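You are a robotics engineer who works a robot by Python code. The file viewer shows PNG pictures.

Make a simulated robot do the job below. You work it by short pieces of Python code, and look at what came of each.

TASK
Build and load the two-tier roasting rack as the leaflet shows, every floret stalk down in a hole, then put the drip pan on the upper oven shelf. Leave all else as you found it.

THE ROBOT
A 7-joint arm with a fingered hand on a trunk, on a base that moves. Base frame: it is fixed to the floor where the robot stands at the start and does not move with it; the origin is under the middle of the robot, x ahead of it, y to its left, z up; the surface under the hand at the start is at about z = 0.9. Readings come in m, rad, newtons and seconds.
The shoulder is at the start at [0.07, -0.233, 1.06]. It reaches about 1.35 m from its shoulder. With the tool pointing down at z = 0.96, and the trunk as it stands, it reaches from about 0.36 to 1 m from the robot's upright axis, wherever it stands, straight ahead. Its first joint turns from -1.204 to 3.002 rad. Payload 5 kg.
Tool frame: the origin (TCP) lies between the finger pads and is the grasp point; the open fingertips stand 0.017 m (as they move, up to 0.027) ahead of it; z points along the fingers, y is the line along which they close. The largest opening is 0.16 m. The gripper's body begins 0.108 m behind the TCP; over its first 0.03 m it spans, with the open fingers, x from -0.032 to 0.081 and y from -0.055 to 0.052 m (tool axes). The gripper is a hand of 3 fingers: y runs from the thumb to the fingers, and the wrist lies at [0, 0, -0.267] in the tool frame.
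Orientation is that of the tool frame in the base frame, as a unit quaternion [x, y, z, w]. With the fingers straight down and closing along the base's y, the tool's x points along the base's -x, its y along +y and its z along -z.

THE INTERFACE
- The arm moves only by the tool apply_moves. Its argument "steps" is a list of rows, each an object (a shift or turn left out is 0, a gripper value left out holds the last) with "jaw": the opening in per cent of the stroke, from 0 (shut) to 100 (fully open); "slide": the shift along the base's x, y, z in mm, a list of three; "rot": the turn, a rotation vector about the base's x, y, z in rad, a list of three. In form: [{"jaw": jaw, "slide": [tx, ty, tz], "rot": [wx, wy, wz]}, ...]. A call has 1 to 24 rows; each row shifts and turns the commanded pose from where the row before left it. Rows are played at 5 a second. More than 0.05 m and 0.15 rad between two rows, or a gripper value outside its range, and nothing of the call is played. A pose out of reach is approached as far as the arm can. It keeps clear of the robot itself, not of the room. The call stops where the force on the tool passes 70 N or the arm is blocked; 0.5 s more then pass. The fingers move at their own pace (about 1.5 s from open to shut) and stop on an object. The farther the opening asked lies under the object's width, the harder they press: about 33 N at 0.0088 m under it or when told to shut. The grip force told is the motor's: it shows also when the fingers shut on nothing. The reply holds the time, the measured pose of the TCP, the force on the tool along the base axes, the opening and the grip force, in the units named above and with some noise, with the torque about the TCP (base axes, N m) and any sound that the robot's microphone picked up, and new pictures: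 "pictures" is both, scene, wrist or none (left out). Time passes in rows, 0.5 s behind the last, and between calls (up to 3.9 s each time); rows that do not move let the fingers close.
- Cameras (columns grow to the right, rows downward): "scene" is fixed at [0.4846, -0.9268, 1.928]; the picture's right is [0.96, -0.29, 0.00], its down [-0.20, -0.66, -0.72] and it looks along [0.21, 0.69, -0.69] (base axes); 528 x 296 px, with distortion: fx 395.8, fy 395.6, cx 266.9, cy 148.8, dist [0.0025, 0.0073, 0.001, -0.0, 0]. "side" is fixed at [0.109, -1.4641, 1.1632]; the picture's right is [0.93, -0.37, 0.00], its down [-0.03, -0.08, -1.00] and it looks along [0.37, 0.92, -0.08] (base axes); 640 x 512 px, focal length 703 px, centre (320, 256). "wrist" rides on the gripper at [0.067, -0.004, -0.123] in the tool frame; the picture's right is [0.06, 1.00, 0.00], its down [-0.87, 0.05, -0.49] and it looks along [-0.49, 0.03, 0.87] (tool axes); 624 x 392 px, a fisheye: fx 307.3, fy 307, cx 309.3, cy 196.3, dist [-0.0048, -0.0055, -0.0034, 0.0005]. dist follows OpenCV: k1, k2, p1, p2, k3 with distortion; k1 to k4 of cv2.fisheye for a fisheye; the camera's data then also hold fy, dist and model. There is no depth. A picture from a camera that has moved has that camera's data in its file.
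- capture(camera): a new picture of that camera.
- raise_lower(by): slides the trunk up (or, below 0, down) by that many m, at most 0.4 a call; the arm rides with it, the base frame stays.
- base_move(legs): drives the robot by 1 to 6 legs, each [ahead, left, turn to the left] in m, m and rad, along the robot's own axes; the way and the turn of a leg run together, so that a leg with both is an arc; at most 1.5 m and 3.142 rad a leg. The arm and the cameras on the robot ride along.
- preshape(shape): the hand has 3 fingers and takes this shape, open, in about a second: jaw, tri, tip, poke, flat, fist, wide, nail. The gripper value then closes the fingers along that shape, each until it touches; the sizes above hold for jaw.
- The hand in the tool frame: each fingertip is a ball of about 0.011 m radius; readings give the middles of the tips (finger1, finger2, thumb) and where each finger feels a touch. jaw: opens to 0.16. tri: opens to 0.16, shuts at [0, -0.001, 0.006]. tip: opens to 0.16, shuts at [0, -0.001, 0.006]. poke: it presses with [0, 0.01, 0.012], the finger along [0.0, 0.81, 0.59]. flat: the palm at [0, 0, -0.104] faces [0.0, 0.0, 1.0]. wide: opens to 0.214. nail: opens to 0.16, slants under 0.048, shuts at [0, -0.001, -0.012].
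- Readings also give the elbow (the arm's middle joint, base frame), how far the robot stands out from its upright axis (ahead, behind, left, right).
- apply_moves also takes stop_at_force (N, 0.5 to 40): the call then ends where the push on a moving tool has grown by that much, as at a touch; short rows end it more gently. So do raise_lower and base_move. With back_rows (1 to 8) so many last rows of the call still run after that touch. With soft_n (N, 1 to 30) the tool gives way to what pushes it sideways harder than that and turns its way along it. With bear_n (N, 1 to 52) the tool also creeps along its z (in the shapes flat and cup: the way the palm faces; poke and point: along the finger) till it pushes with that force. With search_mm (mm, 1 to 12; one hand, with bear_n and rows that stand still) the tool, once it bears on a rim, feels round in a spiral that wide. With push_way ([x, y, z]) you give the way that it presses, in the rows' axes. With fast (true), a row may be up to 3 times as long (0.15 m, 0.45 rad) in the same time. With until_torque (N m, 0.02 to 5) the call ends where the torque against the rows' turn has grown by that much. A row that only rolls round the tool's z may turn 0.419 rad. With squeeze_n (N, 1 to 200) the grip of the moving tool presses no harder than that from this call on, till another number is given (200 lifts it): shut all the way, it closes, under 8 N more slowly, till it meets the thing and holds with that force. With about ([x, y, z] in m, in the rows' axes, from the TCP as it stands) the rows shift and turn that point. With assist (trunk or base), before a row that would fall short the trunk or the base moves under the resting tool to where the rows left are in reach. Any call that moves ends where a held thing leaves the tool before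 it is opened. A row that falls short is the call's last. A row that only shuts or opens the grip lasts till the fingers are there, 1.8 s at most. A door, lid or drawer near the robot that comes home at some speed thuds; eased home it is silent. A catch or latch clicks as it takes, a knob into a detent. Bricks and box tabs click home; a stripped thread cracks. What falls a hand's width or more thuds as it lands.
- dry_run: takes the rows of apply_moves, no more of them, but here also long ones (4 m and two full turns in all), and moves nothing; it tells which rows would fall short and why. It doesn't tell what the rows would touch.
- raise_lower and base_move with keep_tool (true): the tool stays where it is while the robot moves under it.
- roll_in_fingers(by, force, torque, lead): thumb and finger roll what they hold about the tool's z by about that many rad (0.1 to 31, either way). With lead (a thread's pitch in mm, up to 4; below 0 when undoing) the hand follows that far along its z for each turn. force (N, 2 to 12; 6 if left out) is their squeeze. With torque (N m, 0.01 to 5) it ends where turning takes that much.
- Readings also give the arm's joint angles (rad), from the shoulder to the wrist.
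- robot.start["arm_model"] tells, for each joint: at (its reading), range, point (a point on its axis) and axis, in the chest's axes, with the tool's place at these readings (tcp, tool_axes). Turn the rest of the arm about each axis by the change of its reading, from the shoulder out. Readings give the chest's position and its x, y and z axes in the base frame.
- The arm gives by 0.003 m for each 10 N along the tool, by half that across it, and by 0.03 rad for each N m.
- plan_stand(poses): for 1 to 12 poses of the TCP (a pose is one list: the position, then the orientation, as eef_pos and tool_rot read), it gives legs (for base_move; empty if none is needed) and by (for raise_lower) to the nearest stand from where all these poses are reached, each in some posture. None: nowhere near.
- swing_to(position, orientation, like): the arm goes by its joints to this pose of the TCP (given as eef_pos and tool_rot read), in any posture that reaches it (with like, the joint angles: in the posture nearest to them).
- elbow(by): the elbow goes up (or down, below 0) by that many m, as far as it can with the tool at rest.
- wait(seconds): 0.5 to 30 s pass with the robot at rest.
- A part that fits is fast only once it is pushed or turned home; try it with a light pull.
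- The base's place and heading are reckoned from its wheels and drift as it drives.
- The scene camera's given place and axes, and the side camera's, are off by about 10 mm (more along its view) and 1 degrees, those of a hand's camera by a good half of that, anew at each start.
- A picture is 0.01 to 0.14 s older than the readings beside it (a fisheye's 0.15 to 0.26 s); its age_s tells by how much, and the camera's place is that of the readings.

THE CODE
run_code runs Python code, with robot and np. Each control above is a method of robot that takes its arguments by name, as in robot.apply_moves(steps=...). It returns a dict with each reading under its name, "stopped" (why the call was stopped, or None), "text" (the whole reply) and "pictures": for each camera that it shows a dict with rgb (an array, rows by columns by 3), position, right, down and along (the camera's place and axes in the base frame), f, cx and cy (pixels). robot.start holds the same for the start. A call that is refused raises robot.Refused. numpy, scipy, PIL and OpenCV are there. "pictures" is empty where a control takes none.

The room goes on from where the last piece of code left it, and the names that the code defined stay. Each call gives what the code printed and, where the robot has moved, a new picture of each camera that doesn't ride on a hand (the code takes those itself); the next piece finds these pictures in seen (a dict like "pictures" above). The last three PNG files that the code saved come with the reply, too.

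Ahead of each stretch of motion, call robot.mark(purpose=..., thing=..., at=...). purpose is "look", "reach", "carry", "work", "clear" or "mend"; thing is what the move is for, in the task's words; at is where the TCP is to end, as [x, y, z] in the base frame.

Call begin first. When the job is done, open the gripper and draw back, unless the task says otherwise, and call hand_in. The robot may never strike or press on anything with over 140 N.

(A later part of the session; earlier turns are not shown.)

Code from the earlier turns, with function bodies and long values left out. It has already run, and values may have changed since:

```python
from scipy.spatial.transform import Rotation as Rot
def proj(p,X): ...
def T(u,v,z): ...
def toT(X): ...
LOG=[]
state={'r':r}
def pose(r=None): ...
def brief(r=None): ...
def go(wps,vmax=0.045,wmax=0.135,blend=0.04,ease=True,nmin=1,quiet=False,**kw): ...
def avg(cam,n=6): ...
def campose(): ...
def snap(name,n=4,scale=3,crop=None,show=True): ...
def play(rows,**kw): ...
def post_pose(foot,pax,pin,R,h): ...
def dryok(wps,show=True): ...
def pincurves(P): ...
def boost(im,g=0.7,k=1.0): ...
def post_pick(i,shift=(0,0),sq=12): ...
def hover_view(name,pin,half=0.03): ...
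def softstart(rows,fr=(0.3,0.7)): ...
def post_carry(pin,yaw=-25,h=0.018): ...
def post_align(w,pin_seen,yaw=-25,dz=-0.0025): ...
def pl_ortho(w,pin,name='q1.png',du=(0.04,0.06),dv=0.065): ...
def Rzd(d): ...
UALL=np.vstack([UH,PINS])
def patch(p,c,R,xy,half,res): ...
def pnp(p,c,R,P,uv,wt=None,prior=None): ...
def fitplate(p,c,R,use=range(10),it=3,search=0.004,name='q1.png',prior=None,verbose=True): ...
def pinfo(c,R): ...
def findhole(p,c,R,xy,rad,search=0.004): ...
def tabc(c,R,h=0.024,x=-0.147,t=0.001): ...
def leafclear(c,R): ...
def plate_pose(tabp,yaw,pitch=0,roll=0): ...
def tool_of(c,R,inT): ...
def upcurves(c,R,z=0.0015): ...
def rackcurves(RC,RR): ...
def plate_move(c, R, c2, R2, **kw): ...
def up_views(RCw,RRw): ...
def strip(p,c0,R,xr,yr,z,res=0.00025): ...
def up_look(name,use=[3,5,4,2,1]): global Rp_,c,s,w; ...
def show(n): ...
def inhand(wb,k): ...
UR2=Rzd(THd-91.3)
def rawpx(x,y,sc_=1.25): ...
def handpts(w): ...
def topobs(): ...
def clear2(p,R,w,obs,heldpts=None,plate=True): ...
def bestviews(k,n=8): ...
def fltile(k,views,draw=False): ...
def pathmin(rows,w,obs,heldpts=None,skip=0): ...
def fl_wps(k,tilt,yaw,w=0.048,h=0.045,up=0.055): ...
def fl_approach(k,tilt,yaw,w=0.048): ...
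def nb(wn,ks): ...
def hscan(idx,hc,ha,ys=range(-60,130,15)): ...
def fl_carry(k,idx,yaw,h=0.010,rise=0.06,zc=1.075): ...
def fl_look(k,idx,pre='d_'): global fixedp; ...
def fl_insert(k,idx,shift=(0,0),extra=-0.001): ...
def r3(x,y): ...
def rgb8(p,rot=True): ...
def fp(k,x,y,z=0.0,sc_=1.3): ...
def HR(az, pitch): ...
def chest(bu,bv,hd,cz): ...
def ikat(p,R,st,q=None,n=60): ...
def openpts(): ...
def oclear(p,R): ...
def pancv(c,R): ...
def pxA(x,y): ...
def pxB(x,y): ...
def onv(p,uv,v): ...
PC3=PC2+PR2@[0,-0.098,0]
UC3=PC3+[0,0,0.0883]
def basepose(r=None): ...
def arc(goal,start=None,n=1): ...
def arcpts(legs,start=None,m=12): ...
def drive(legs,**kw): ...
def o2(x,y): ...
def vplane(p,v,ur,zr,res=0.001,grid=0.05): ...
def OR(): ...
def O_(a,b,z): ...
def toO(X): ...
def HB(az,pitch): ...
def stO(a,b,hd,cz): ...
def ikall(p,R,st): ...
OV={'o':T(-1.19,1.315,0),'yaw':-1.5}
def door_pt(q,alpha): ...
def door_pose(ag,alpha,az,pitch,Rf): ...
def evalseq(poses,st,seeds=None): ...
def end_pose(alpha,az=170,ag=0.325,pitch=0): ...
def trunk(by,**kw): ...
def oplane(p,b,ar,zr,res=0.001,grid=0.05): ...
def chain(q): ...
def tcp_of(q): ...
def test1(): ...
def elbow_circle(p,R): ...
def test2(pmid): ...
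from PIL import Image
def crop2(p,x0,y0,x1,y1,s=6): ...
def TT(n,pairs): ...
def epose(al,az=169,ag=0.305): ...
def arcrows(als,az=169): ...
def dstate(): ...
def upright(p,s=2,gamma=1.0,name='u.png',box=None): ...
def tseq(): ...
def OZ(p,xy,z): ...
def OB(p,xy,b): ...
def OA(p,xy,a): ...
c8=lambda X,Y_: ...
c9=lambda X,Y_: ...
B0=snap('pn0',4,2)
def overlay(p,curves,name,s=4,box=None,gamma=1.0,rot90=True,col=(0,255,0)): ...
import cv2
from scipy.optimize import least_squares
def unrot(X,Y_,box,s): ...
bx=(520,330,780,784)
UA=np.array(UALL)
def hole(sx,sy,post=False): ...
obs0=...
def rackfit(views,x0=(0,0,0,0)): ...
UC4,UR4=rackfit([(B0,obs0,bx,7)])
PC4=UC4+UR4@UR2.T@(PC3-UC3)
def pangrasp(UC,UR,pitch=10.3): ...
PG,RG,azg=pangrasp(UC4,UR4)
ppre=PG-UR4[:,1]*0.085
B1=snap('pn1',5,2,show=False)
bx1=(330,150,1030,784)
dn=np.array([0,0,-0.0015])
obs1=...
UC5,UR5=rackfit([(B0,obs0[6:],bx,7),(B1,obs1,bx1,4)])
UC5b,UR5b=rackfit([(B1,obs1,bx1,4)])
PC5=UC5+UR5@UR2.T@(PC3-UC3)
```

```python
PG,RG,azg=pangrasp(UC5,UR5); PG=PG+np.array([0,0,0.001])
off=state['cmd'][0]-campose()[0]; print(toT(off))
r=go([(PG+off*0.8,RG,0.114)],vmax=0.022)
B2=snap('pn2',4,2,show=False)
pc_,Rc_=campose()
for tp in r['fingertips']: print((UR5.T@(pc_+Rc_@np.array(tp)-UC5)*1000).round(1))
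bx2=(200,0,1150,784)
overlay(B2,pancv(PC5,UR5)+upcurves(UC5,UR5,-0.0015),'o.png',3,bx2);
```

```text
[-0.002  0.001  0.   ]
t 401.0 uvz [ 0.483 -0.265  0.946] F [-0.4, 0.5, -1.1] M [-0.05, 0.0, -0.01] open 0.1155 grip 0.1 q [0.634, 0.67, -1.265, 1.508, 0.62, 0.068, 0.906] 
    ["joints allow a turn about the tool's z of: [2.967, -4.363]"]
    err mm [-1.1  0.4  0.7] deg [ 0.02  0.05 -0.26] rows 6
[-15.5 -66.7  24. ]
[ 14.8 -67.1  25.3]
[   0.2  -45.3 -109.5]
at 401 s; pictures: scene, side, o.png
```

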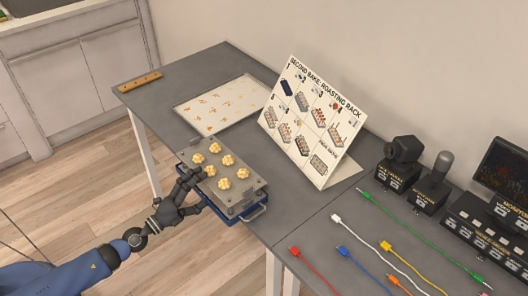

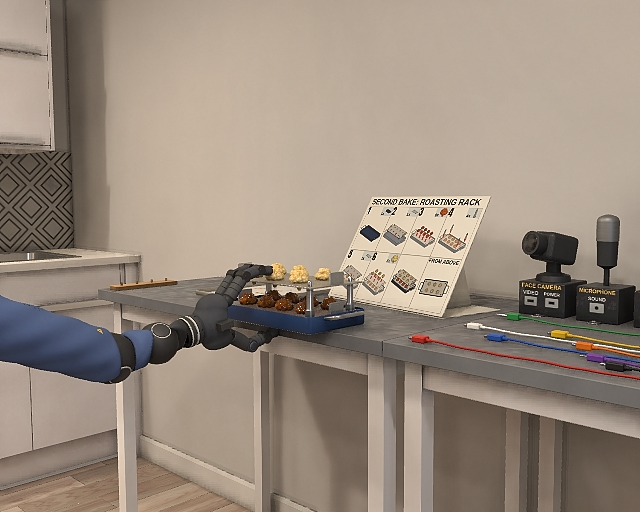

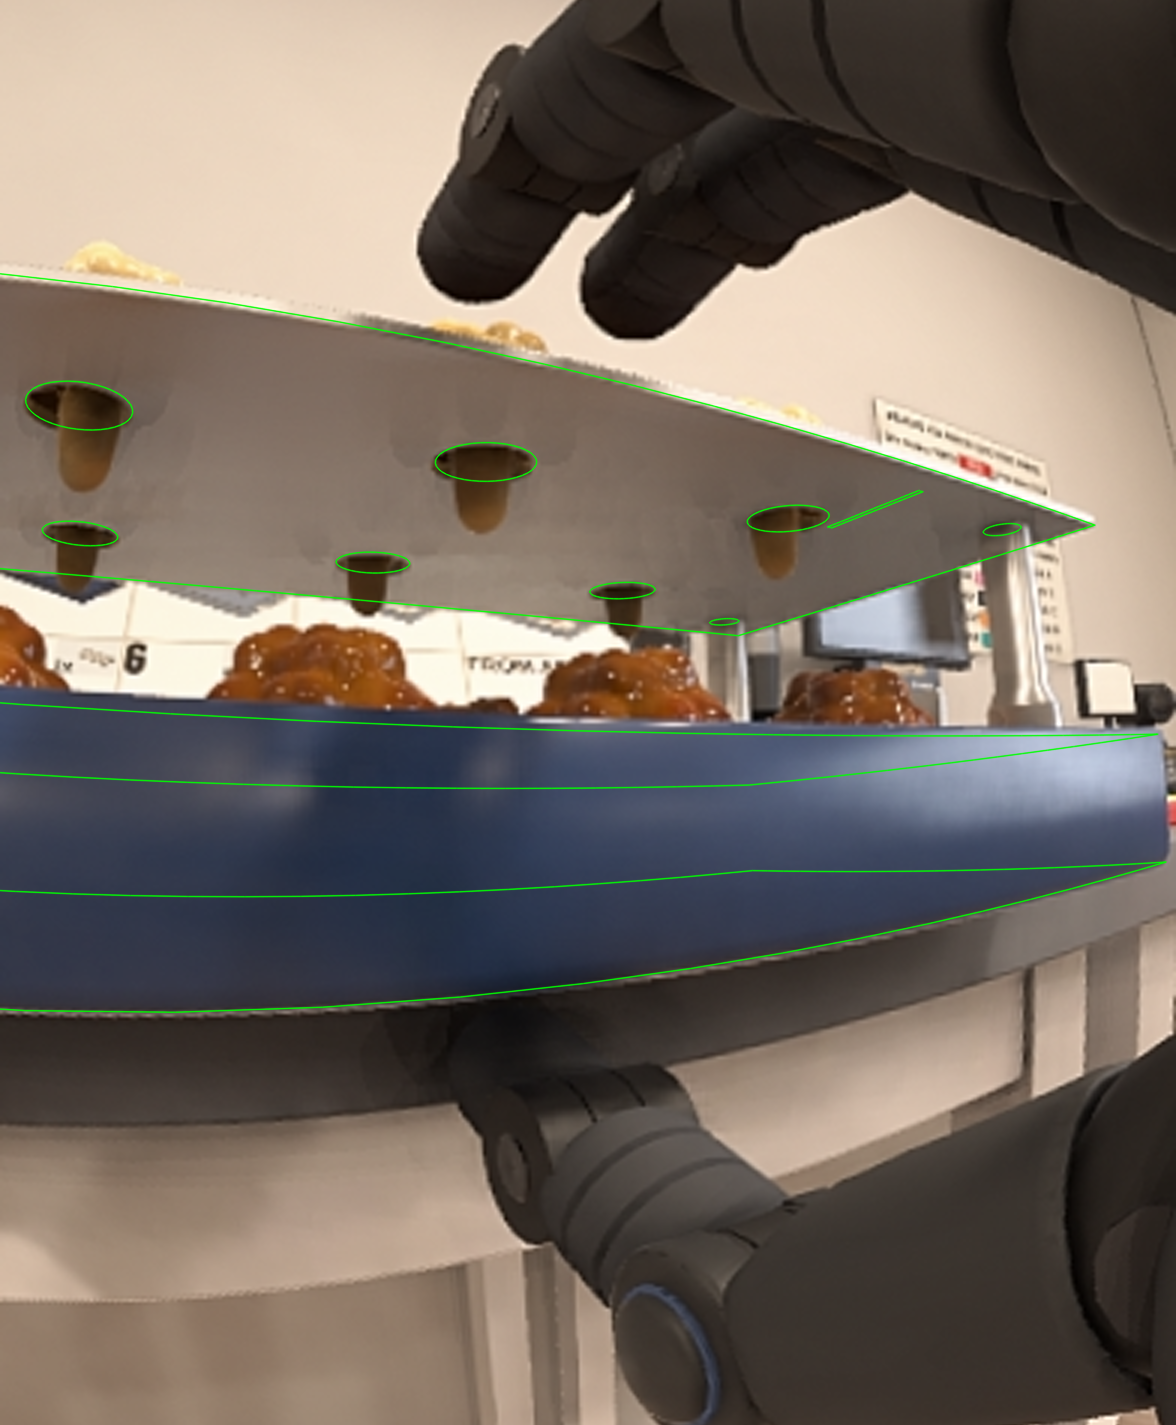

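```python
d_=UR5@np.array([0,0.8,-0.9])
r=play([{'jaw':0.104/0.0016,'slide':[float(x) for x in d_]},{'jaw':0.096/0.0016},{'jaw':0.089/0.0016},{'jaw':0.083/0.0016},{'jaw':0}],squeeze_n=200); state['jaw']=0.0
brief(r)
pc_,Rc_=campose()
for tp in r['fingertips']: print((UR5.T@(pc_+Rc_@np.array(tp)-UC5)*1000).round(1))
B3=snap('pn3',4,2,show=False)
overlay(B3,pancv(PC5,UR5)+upcurves(UC5,UR5,-0.0015),'o.png',3,bx2);
```

```text
t 407.8 uvz [ 0.486 -0.263  0.945] F [1.9, 1.1, 0.1] M [-0.06, 0.18, -0.04] open 0.0839 grip 32.8 q [0.635, 0.668, -1.265, 1.506, 0.614, 0.063, 0.906] 
    ['mean force: [1.43, 0.76, -0.42]', 'touch: [[0.0147, 0.0458, 0.0045], [-0.0148, 0.0445, 0.0057], [0.0002, -0.0458, 0.0055]]', "joints allow a turn about the tool's z of: [2.967, -4.363]"]
[-16.6 -64.3   8.7]
[ 13.6 -63.8   9. ]
[ -2.  -45.8 -97.4]
at 409 s; pictures: scene, side, o.png
```

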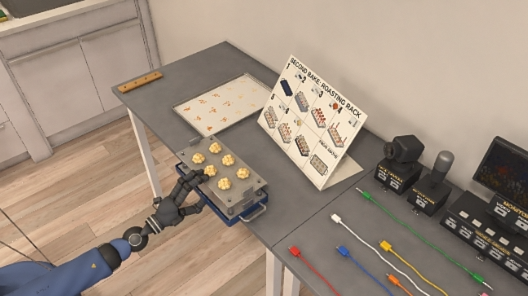

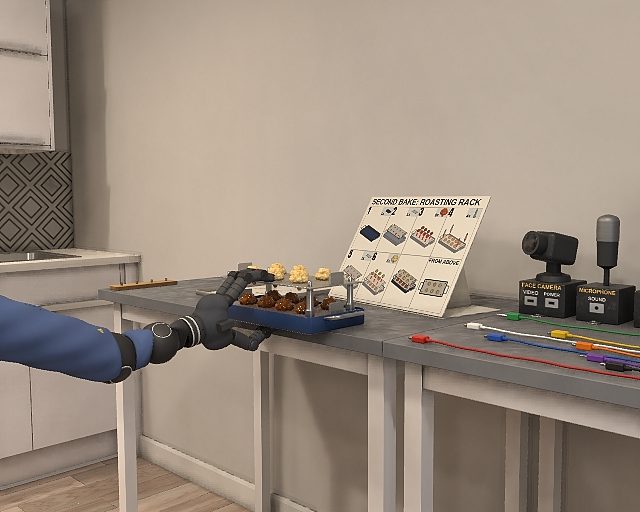

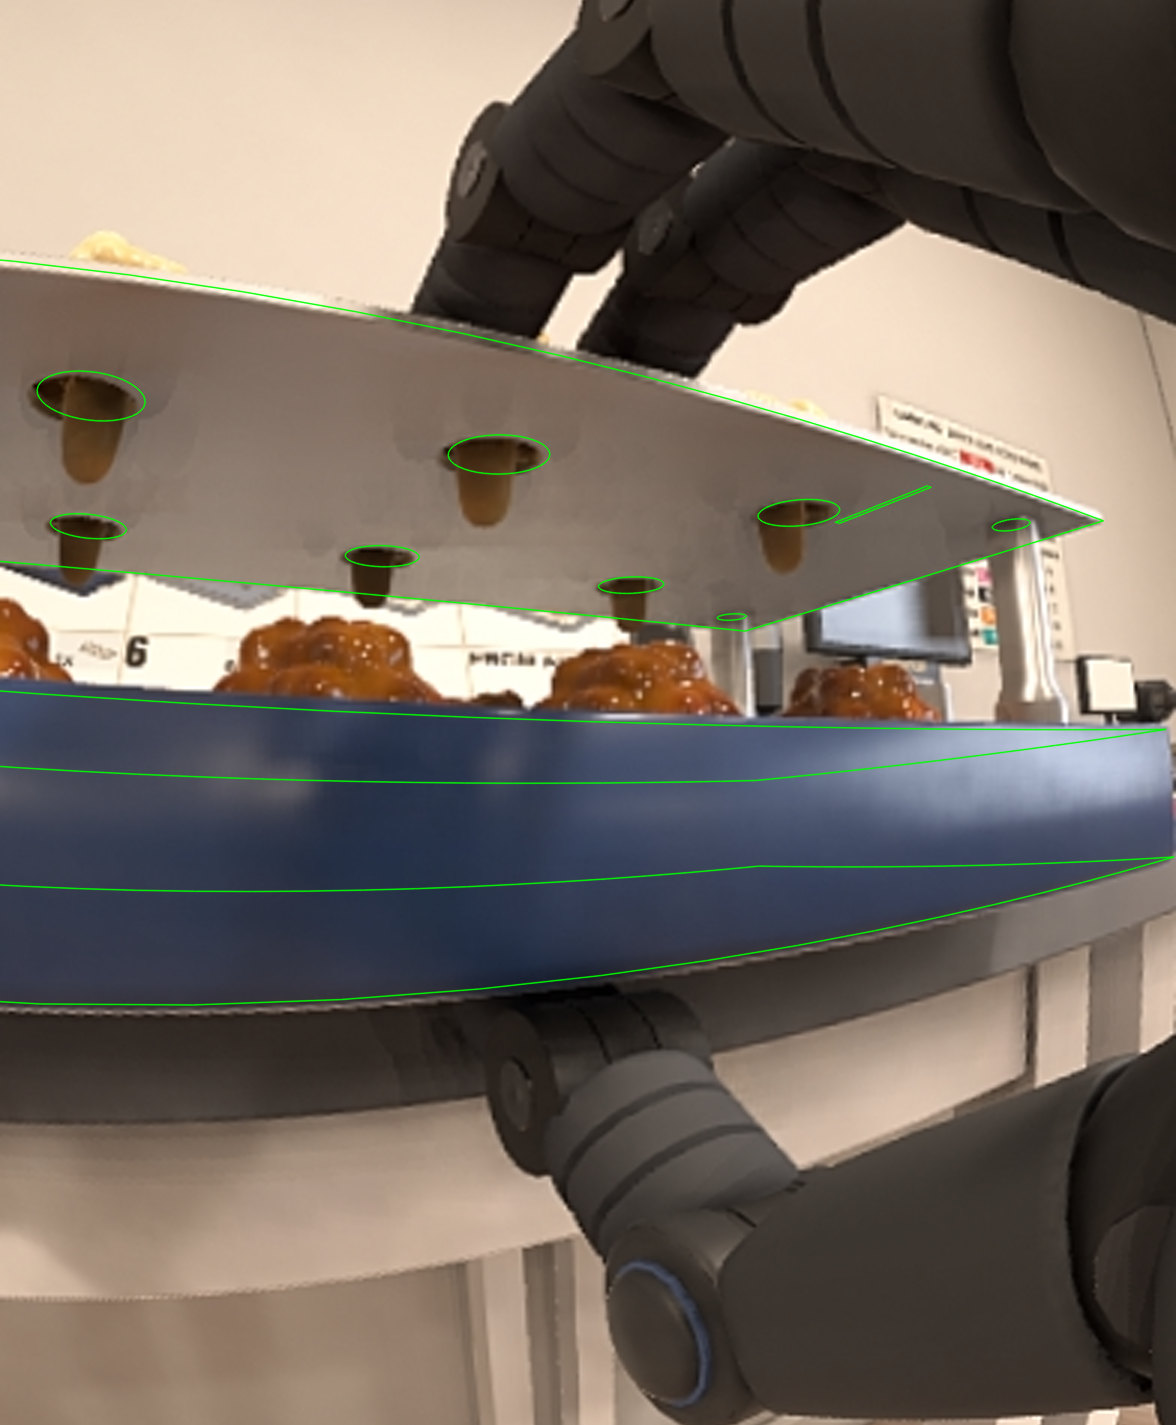

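```python
pg0,Rg0=campose()
REL=(Rg0.T@(UC5-pg0),Rg0.T@UR5)   # rack in the tool frame
robot.mark(purpose='carry',thing='drip pan',at=[float(x) for x in O_(-0.04,0.07,0.535)])
axp=UR5[:,0]
rows=[{'slide':[0,0,z_],'rot':[float(x) for x in axp*a_r]} for z_,a_r in [(1,0.004),(1.5,0.007),(2,0.008),(3,0.006),(4,0.003),(4,0),(3.5,0),(2,0),(0,0),(0,0),(0,0)]]
r=play(rows); brief(r)
pc_,Rc_=campose()
def rack_now():
    p,R=campose(); return p+R@REL[0],R@REL[1]
def rack_curves(c,R): return pancv(c+R@np.array([0,0,-0.0885]),R)+upcurves(c,R,-0.0015)
c_now,R_now=rack_now(); print(toT(c_now),np.degrees(Rot.from_matrix(UR5.T@R_now).as_rotvec()).round(2))
B4=snap('pn4',4,2,show=False)
overlay(B4,rack_curves(c_now,R_now),'o.png',3,bx2);
```

```text
t 413.1 uvz [ 0.486 -0.266  0.96 ] F [0.1, -0.1, -24.5] M [-0.61, 1.3, -0.03] open 0.0797 grip 32.5 q [0.642, 0.689, -1.257, 1.553, 0.592, 0.03, 0.899] 
    ['mean force: [0.45, -0.34, -24.25]', 'touch: [[0.0149, 0.0361, 0.0052], [-0.0152, 0.0372, 0.0046], [-0.0003, -0.0543, 0.0047]]', "joints allow a turn about the tool's z of: [2.967, -4.363]"]
[ 0.545 -0.268  1.003] [-0.71  0.03  0.05]
at 414 s; pictures: scene, side, o.png
```

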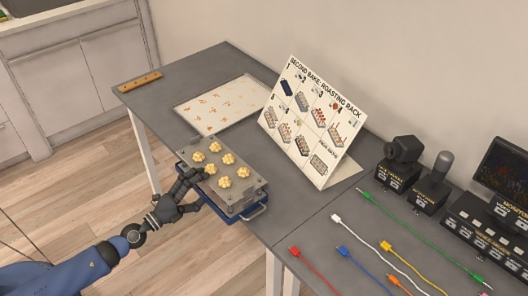

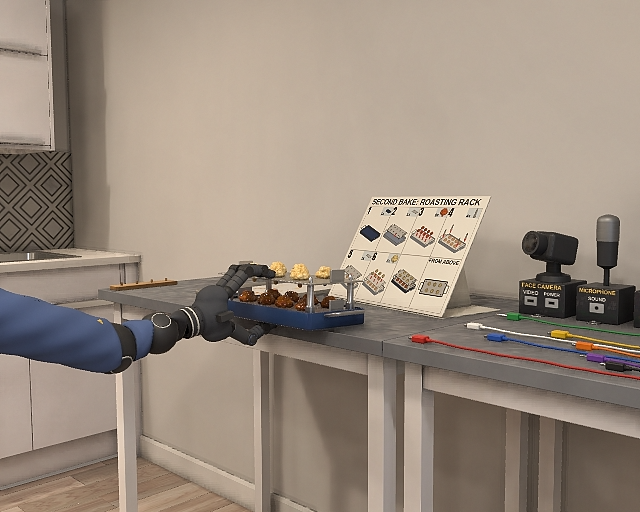

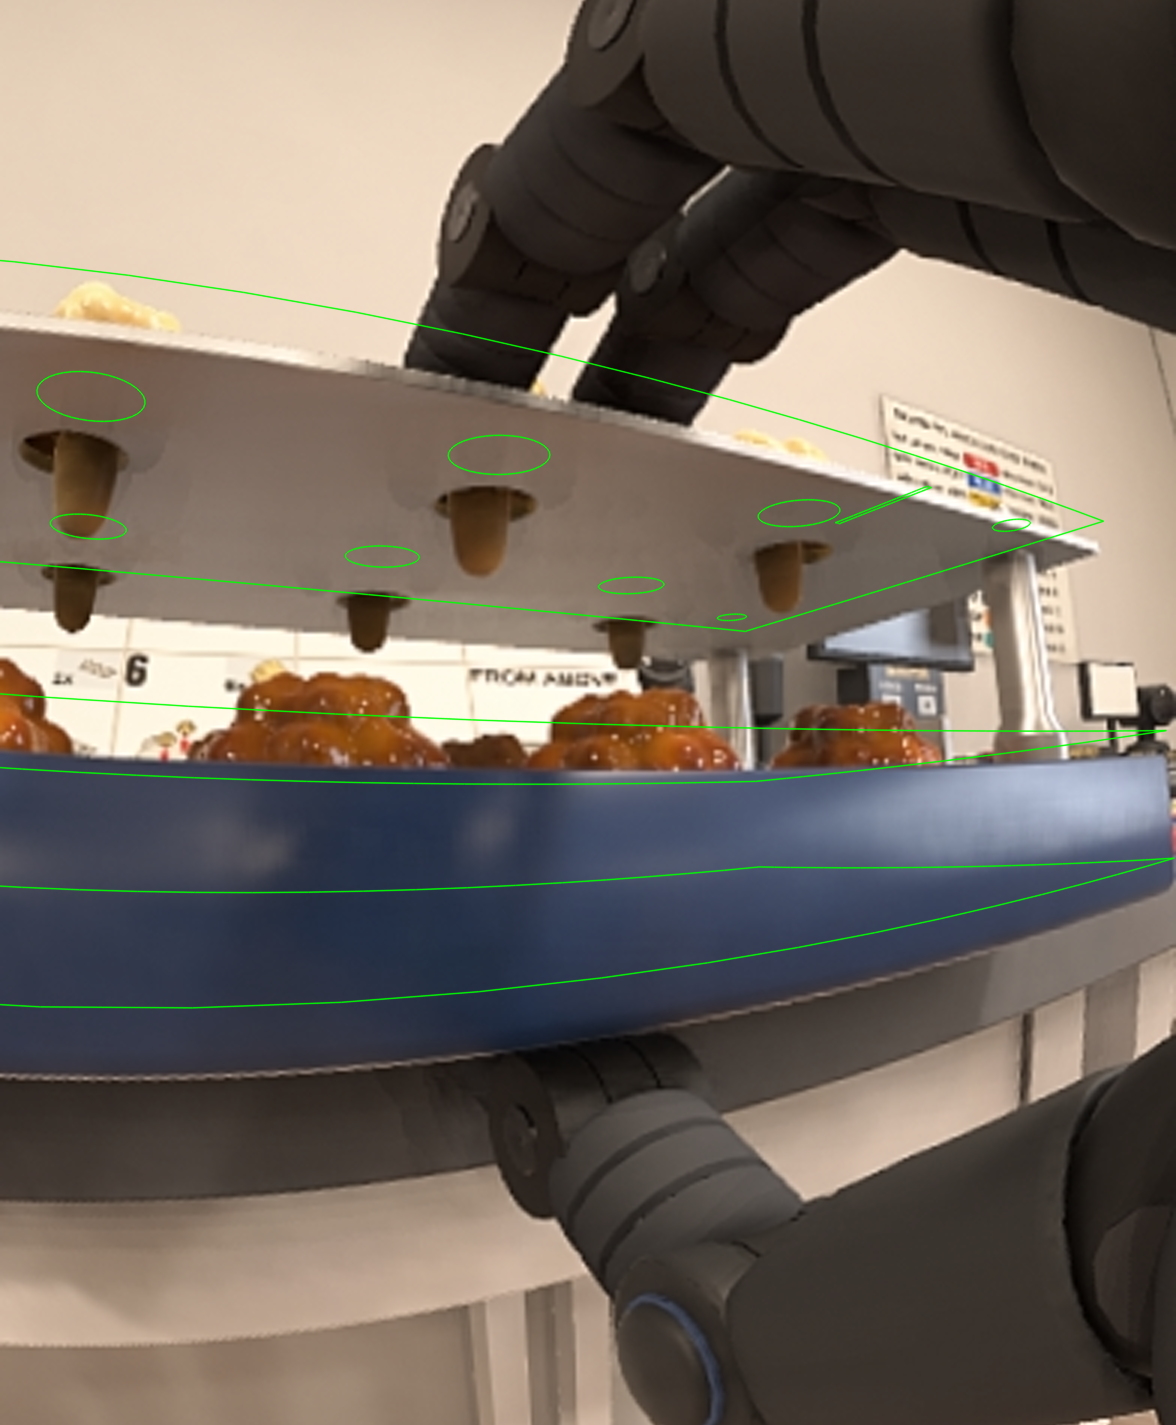

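```python
for r_l in LOG[-3:]:
    print(r_l['fingertips'],r_l.get('touch'),r_l['opening'],r_l['grip_force'],r_l['wrist_force'],r_l['moment'])
def fit6(p,ob,box,s,c,R):
    def mdl(x): return c+R@x[:3], R@Rot.from_rotvec(x[3:]).as_matrix()
    def res_(x):
        cc_,RR_=mdl(x); out=[]
        for h,xy,wv in ob:
            e=proj(p,cc_+RR_@h)[0]-unrot(*xy,box,s); out+=[e[1],e[0]*wv]
        return np.array(out)
    o=least_squares(res_,np.zeros(6),x_scale=0.01); print((o.x[:3]*1000).round(1),np.degrees(o.x[3:]).round(2),o.fun.round(1)); return mdl(o.x)
ob4=[(hole(-1,-1)+dn,(74,452),1),(hole(0,-1)+dn,(486,504),1),(hole(1,-1)+dn,(791,552),1),(hole(-1,1)+dn,(78,575),1),(hole(0,1)+dn,(374,602),1),(hole(1,1)+dn,(626,626),1),(np.array([0.15,-0.075,-0.0015]),(1098,553),1)]
c4,R4=fit6(B4,ob4,bx2,3,c_now,R_now)
print(toT(c4),np.degrees(Rot.from_matrix(UR5.T@R4).as_rotvec()).round(2))
for sx in(-1,1):
    for sy in (-1,1): print(sx,sy,toT(c4+R4@np.array([sx*0.157,sy*0.082,-0.0885])).round(4))
overlay(B4,rack_curves(c4,R4),'o.png',3,bx2);
S1=avg('side',8)
Image.fromarray(np.clip(S1['rgb'],0,255).astype(np.uint8)).crop((170,240,390,360)).resize((1540,840),Image.BICUBIC).save('s.png')
```

```text
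[[0.0153, 0.0671, 0.0074], [-0.015, 0.0684, 0.0074], [-0.0001, -0.0681, 0.0046]] None 0.1155 0.1 [-0.4, 0.5, -1.1] [-0.05, 0.0, -0.01]
[[0.0146, 0.0531, 0.0055], [-0.0156, 0.0533, 0.0062], [0.0002, -0.0546, 0.0051]] [[0.0147, 0.0458, 0.0045], [-0.0148, 0.0445, 0.0057], [0.0002, -0.0458, 0.0055]] 0.0839 32.8 [1.9, 1.1, 0.1] [-0.06, 0.18, -0.04]
[[0.0147, 0.0446, 0.0069], [-0.0142, 0.0443, 0.0071], [-0.0005, -0.0633, 0.0034]] [[0.0149, 0.0361, 0.0052], [-0.0152, 0.0372, 0.0046], [-0.0003, -0.0543, 0.0047]] 0.0797 32.5 [0.1, -0.1, -24.5] [-0.61, 1.3, -0.03]
[ -1.2   2.7 -10.2] [-1.92  0.18 -0.22] [ 0.1  0.1 -0.   0.1 -0.  -0.5  0.2 -0.  -0.1  0.1 -0.4  0.1  0.3  0.3]
[ 0.548 -0.266  0.993] [-2.63  0.2  -0.17]
-1 -1 [ 0.462 -0.109  0.909]
-1 1 [ 0.626 -0.109  0.901]
1 -1 [ 0.462 -0.423  0.908]
1 1 [ 0.625 -0.423  0.9  ]
at 417 s; pictures: o.png, s.png
```

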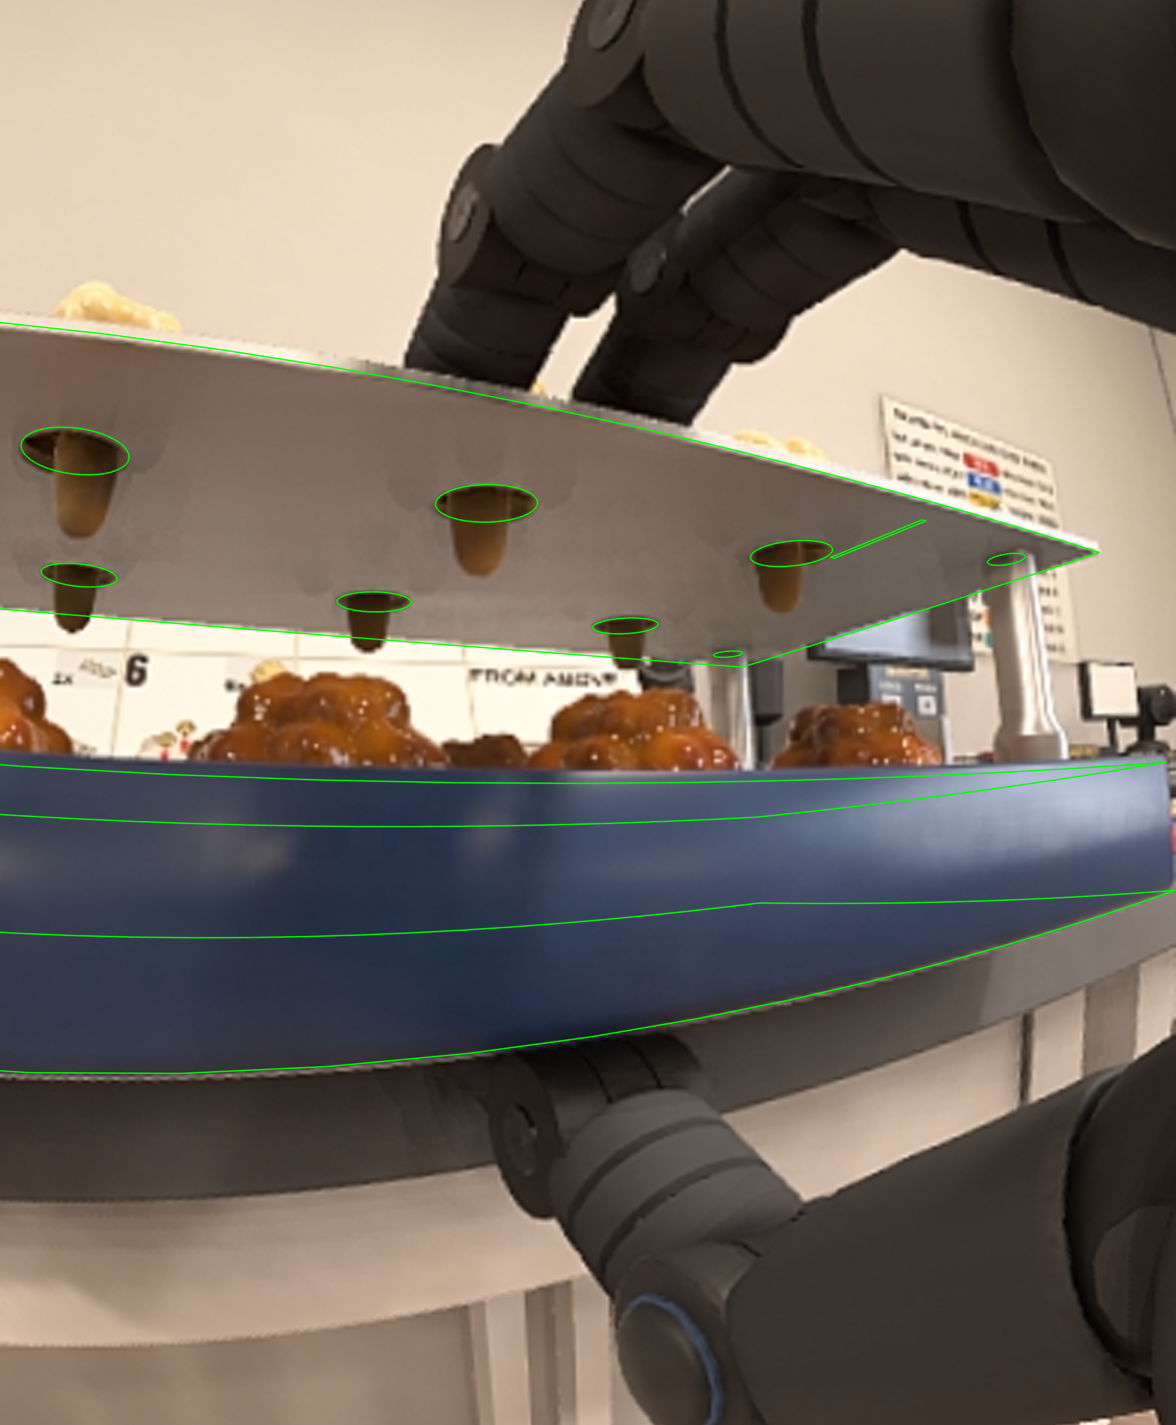

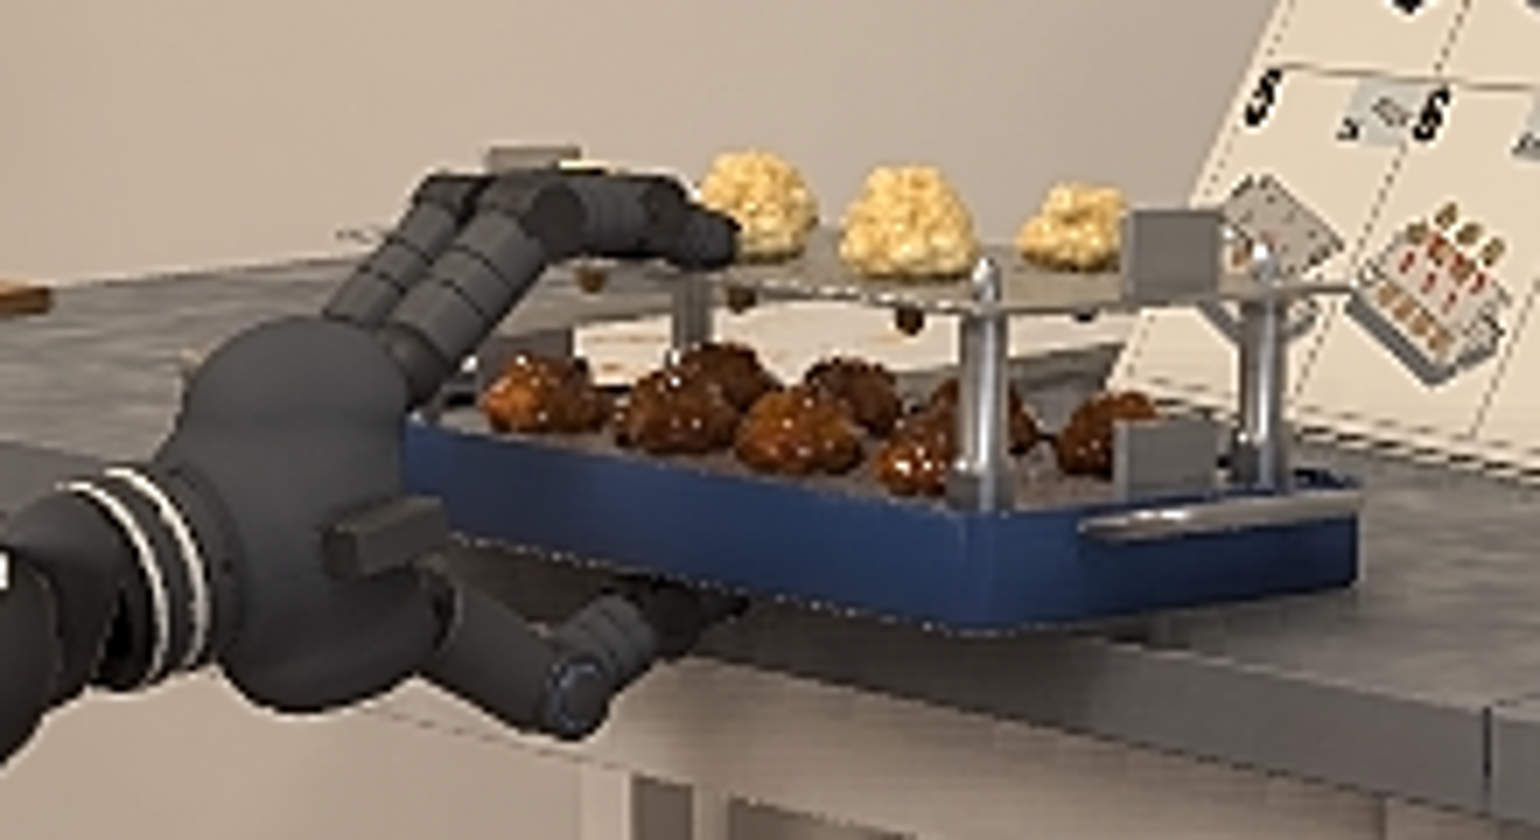

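```python
pg1,Rg1=campose(); REL=(Rg1.T@(c4-pg1),Rg1.T@R4)
rows=[{'slide':[0,0,z_],'rot':[float(x) for x in axp*a_r]} for z_,a_r in [(1,0.003),(2,0.007),(3,0.010),(4,0.011),(5,0.011),(4,0.009),(3,0.006),(2,0.003),(1,0.001),(0,0),(0,0),(0,0)]]
r=play(rows); brief(r); print(r['fingertips'])
c_now,R_now=rack_now(); print(toT(c_now),np.degrees(Rot.from_matrix(UR5.T@R_now).as_rotvec()).round(2))
B5=snap('pn5',3,2,show=False)
overlay(B5,rack_curves(c_now,R_now),'o.png',3,bx2);
S1=avg('side',4)
Image.fromarray(np.clip(S1['rgb'],0,255).astype(np.uint8)).crop((170,225,390,345)).resize((1540,840),Image.BICUBIC).save('s.png')
```

```text
t 421.9 uvz [ 0.484 -0.265  0.984] F [-0.2, -0.1, -24.8] M [-0.57, 1.37, -0.04] open 0.0795 grip 32.6 q [0.648, 0.688, -1.253, 1.56, 0.628, 0.058, 0.897] 
    ['mean force: [-0.18, -0.09, -25.04]', 'touch: [[0.0146, 0.0369, 0.0052], [-0.0149, 0.0362, 0.0056], [-0.0005, -0.0555, 0.0047]]', "joints allow a turn about the tool's z of: [2.967, -4.189]"]
[[0.0144, 0.0438, 0.0075], [-0.0154, 0.0446, 0.0068], [-0.0001, -0.0644, 0.0032]]
[ 0.547 -0.266  1.022] [ 0.46  0.17 -0.08]
at 424 s; pictures: scene, side, o.png, s.png
```

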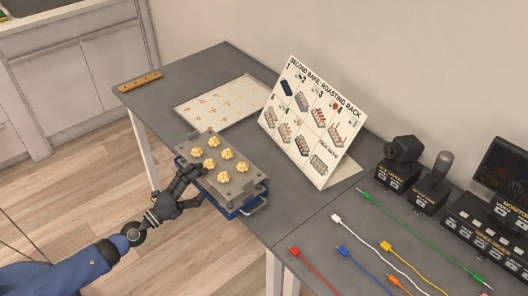

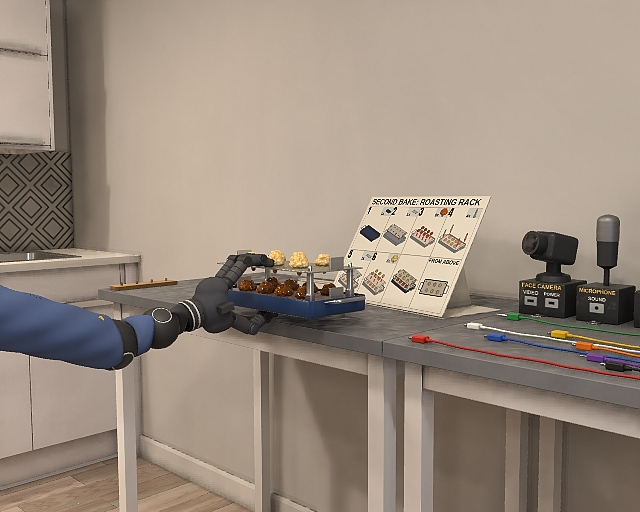

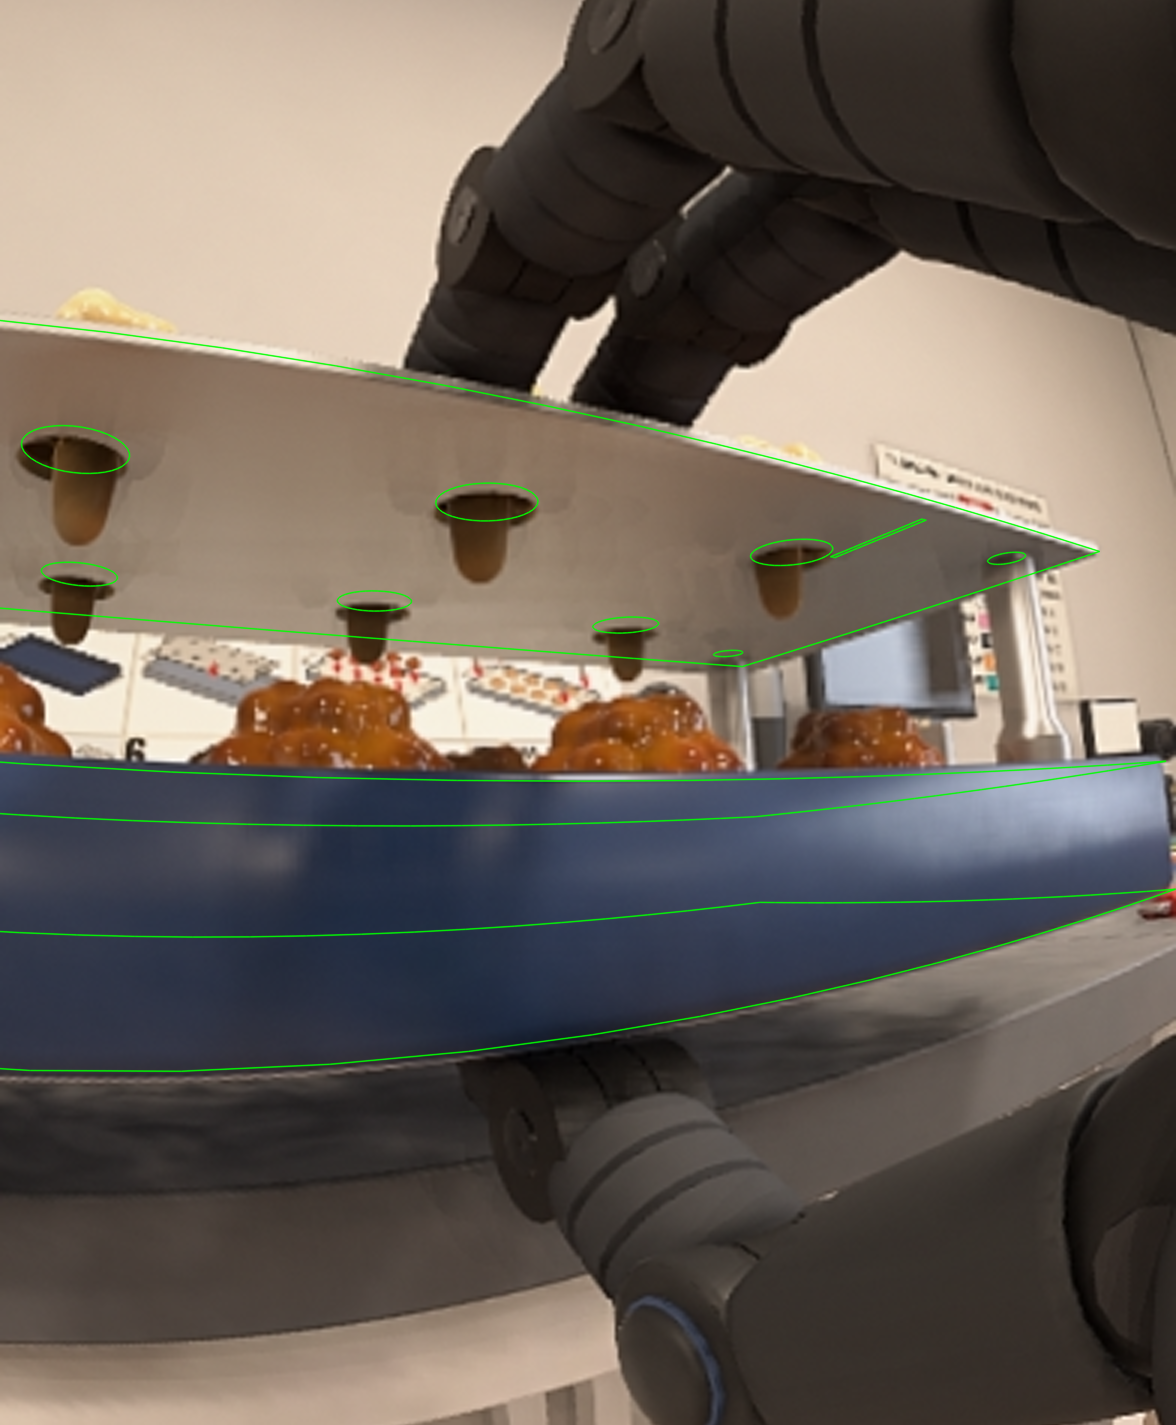

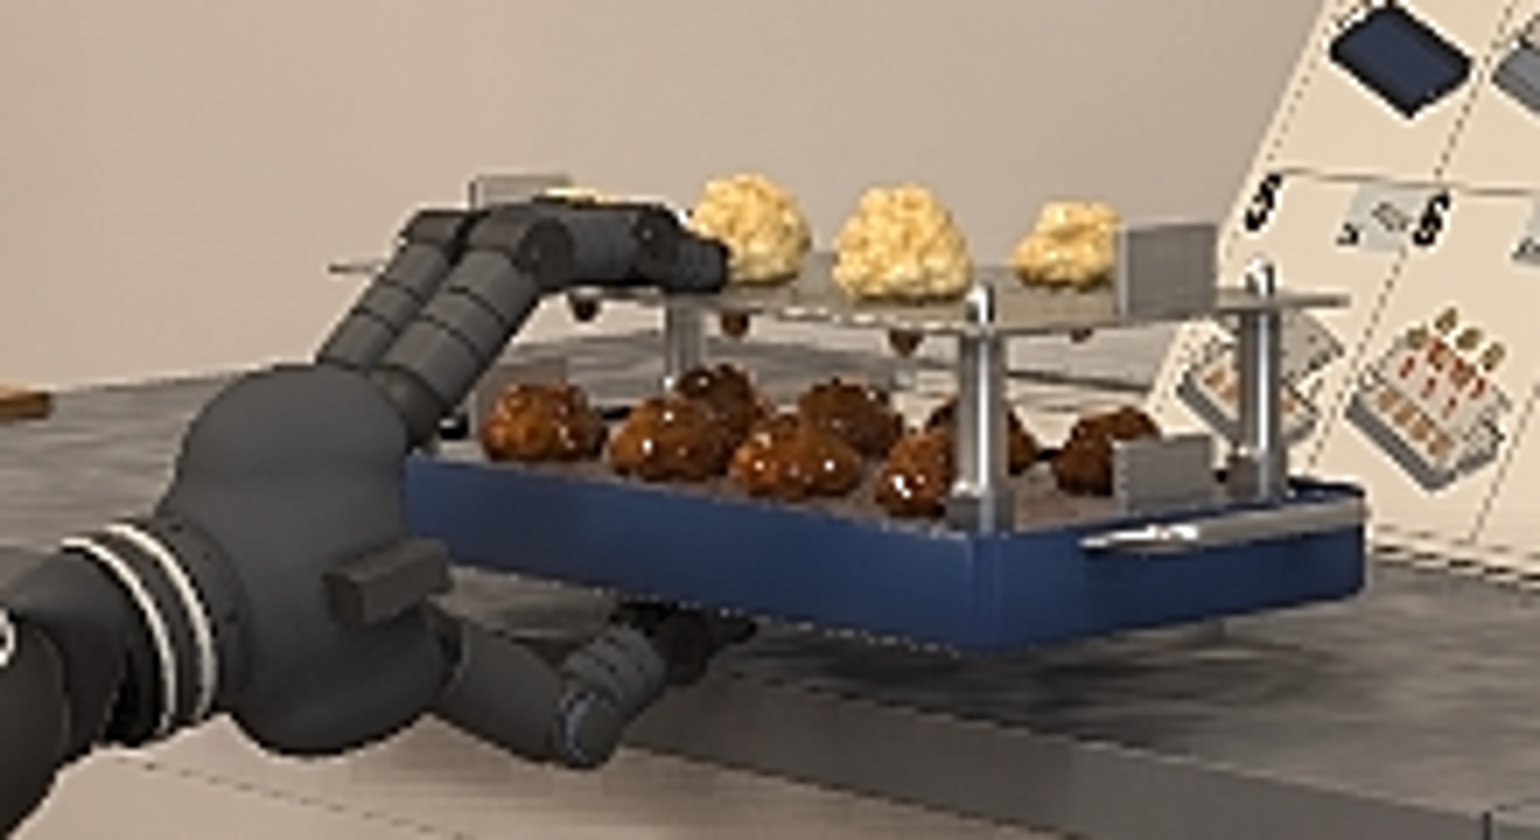

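```python
def shift_of(pa,pb,X,h=9):
    uv=proj(pa,X)[0]; x,y=int(round(uv[0])),int(round(uv[1]))
    ga=cv2.cvtColor(np.clip(pa['rgb'],0,255).astype(np.float32),cv2.COLOR_RGB2GRAY); gb=cv2.cvtColor(np.clip(pb['rgb'],0,255).astype(np.float32),cv2.COLOR_RGB2GRAY)
    m=14
    t=cv2.resize(ga[y-h:y+h+1,x-h:x+h+1],None,fx=6,fy=6,interpolation=cv2.INTER_CUBIC); s_=cv2.resize(gb[y-h-m:y+h+m+1,x-h-m:x+h+m+1],None,fx=6,fy=6,interpolation=cv2.INTER_CUBIC)
    o=cv2.matchTemplate(s_,t,cv2.TM_CCOEFF_NORMED); _,mv,_,ml=cv2.minMaxLoc(o)
    return np.array(ml)/6-m, mv
HP=[hole(0,-1),hole(1,-1),hole(0,1),hole(1,1),hole(-1,-1)]
def creep(pb,pa=None):
    pa=pa or B4
    out=[shift_of(pa,pb,c4+R4@(h+dn)) for h in HP]
    print(' '.join('(%.1f %.1f|%.2f)'%(s[0],s[1],m) for s,m in out)); return out
creep(B5)
B6=snap('pn6',2,2,show=False); creep(B6)
r=robot.wait(seconds=2); state['r']=r; LOG.append(r); brief(r); print(r['fingertips'])
B7=snap('pn7',2,2,show=False); creep(B7)
```

```text
(-2.0 0.2|0.98) (-1.7 0.0|0.99) (-4.0 -0.3|1.00) (-3.7 -0.2|0.99) (-2.0 -0.5|0.96)
(-2.0 0.2|0.98) (-1.7 0.0|0.99) (-4.0 -0.3|0.99) (-3.8 -0.3|0.98) (-2.0 -0.3|0.96)
t 428.8 uvz [ 0.483 -0.265  0.984] F [0.8, -1.0, -25.1] M [-0.6, 1.32, 0.0] open 0.0795 grip 33.3 q [0.648, 0.688, -1.253, 1.56, 0.628, 0.058, 0.897] 
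    ['mean force: [0.21, -0.03, -24.65]', 'touch: [[0.0151, 0.037, 0.0048], [-0.0156, 0.0363, 0.0054], [0.0, -0.0556, 0.0047]]']
[[0.0144, 0.0438, 0.0075], [-0.0154, 0.0446, 0.0068], [-0.0001, -0.0644, 0.0032]]
(-2.0 0.2|0.98) (-1.7 0.0|0.99) (-4.0 -0.3|0.99) (-3.8 -0.3|0.98) (-2.0 -0.3|0.96)
at 429 s; pictures: scene, side
```

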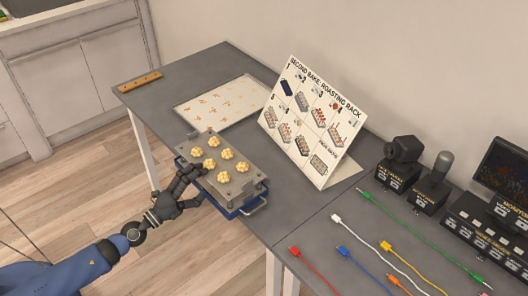

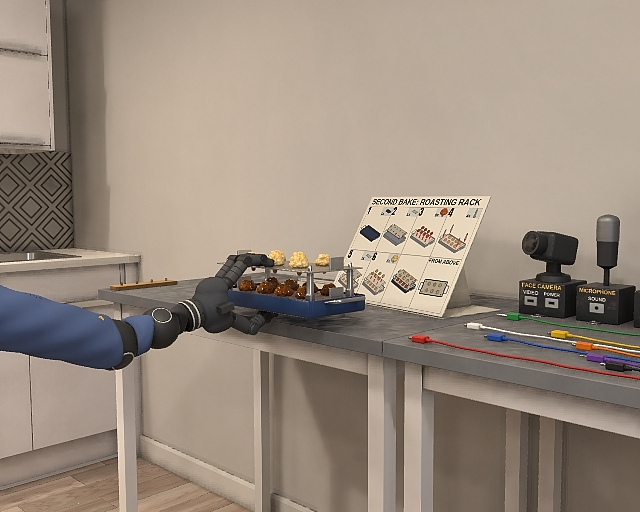

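```python
def refit(pb,verbose=True):
    out=[shift_of(B4,pb,c4+R4@(h+dn)) for h in HP]
    base_uv=[proj(B4,c4+R4@(h+dn))[0]+s for h,(s,m) in zip(HP,out)]
    # fit in B4's camera: rack pose relative to the tool; rotation about the thumb contact + 3 shifts
    def mdl(x): return c4+R4@x[:3], R4@Rot.from_rotvec(x[3:]).as_matrix()
    def res_(x):
        cc_,RR_=mdl(x)
        return np.r_[np.concatenate([(proj(B4,cc_+RR_@(h+dn))[0]-uv)*(m>0.8) for h,uv,(s,m) in zip(HP,base_uv,out)]),x[:3]*20,x[3:]*2]
    o=least_squares(res_,np.zeros(6),x_scale=0.01); cc_,RR_=mdl(o.x)
    rel=(Rg1.T@(cc_-pg1),Rg1.T@RR_)
    if verbose:
        print('since first lift mm',(o.x[:3]*1000).round(1),'deg',np.degrees(o.x[3:]).round(2),'match',[round(m,2) for s,m in out])
        print('tips in rack frame',[(rel[1].T@(np.array(tp)-rel[0])*1000).round(1) for tp in state['r']['fingertips']])
    return rel
REL=refit(B7)
c_now,R_now=rack_now(); print(toT(c_now),np.degrees(Rot.from_matrix(UR5.T@R_now).as_rotvec()).round(2))
print(basepose(), toO(T(*basepose()[:2],0)))
```

```text
since first lift mm [-0.1 -0.1 -2.3] deg [-1.66 -0.04  0.28] match [0.98, 0.99, 0.99, 0.98, 0.96]
tips in rack frame [array([-15.1, -63.8,   8.3]), array([ 14.7, -64.8,   9. ]), array([ -0.1, -42.3, -97.8])]
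[ 0.547 -0.265  1.019] [-1.21  0.13  0.21]
[ -0.286   0.305 -29.43 ] [ 0.931 -0.986  0.   ]
at 431 s; pictures: none, as the robot has not moved
```

```python
qc=np.array(state['r']['joint angles'])
RO=HB(90+OV['yaw'],15)
res=[]
for a0 in (0.35,0.2,0.05,-0.1):
  for hd in (50,65,80,95,110):
    for cz in (1.0,1.1,1.2):
        b=evalseq([(O_(-0.04,-0.22,0.57),RO),(O_(-0.04,-0.08,0.565),RO),(O_(-0.04,0.07,0.54),RO),(O_(-0.04,0.14,0.51),HB(90+OV['yaw'],0))],stO(a0,-0.82,hd,cz),[qc])
        if b: res.append((round(float(b[0]),2),a0,hd,cz,b[1][0].round(2),b[1][2].round(2),toO(T(*b[2][0][3])).round(2)))
res.sort(key=lambda x:-x[0])
for x in res[:40]: print(x)
```

```text
(0.45, -0.1, 80, 1.0, array([ 0.02,  0.38, -1.16,  2.04,  1.02,  0.05, -0.01]), array([ 0.35,  0.18, -0.99,  1.5 ,  0.8 , -0.01,  0.28]), array([ 0.32, -0.79,  0.47]))
(0.44, -0.1, 80, 1.1, array([-0.01,  0.36, -1.15,  1.83,  1.02,  0.19,  0.14]), array([ 0.32,  0.12, -0.98,  1.28,  0.82,  0.16,  0.38]), array([ 0.3 , -0.81,  0.56]))
(0.42, -0.1, 80, 1.2, array([-0.03,  0.29, -1.12,  1.58,  1.03,  0.32,  0.29]), array([ 0.31,  0.02, -0.94,  0.98,  0.84,  0.37,  0.5 ]), array([ 0.27, -0.81,  0.65]))
(0.42, -0.1, 95, 1.1, array([-0.2 ,  0.38, -0.88,  1.9 ,  1.05,  0.24,  0.12]), array([ 0.17,  0.24, -0.71,  1.42,  0.83,  0.16,  0.33]), array([ 0.31, -0.8 ,  0.57]))
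(0.41, -0.1, 95, 1.2, array([-0.2 ,  0.31, -0.85,  1.65,  1.06,  0.37,  0.28]), array([ 0.19,  0.15, -0.68,  1.15,  0.84,  0.35,  0.45]), array([ 0.28, -0.8 ,  0.66]))
(0.41, -0.1, 110, 1.1, array([-0.41,  0.33, -0.6 ,  1.96,  1.06,  0.3 ,  0.13]), array([-0.01,  0.31, -0.42,  1.55,  0.84,  0.17,  0.31]), array([ 0.31, -0.79,  0.6 ]))
(0.4, -0.1, 95, 1.0, array([-0.18,  0.42, -0.9 ,  2.11,  1.05,  0.11, -0.04]), array([ 0.19,  0.3 , -0.72,  1.64,  0.82, -0.01,  0.23]), array([ 0.33, -0.78,  0.48]))
(0.4, -0.1, 110, 1.2, array([-0.38,  0.26, -0.57,  1.71,  1.07,  0.42,  0.29]), array([ 0.03,  0.23, -0.41,  1.28,  0.85,  0.35,  0.42]), array([ 0.27, -0.79,  0.68]))
(0.37, -0.1, 65, 1.0, array([ 0.17,  0.31, -1.36,  1.96,  0.95,  0.01,  0.04]), array([ 0.45,  0.01, -1.2 ,  1.36,  0.77,  0.01,  0.35]), array([ 0.3 , -0.82,  0.46]))
(0.33, -0.1, 110, 1.0, array([-0.41,  0.38, -0.62,  2.18,  1.06,  0.18, -0.03]), array([-0.01,  0.37, -0.43,  1.76,  0.84, -0.  ,  0.21]), array([ 0.33, -0.78,  0.5 ]))
(0.31, -0.1, 65, 1.1, array([ 0.13,  0.29, -1.36,  1.75,  0.96,  0.15,  0.18]), array([ 0.41, -0.05, -1.19,  1.12,  0.78,  0.19,  0.44]), array([ 0.29, -0.83,  0.56]))
at 431 s; pictures: none, as the robot has not moved
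```

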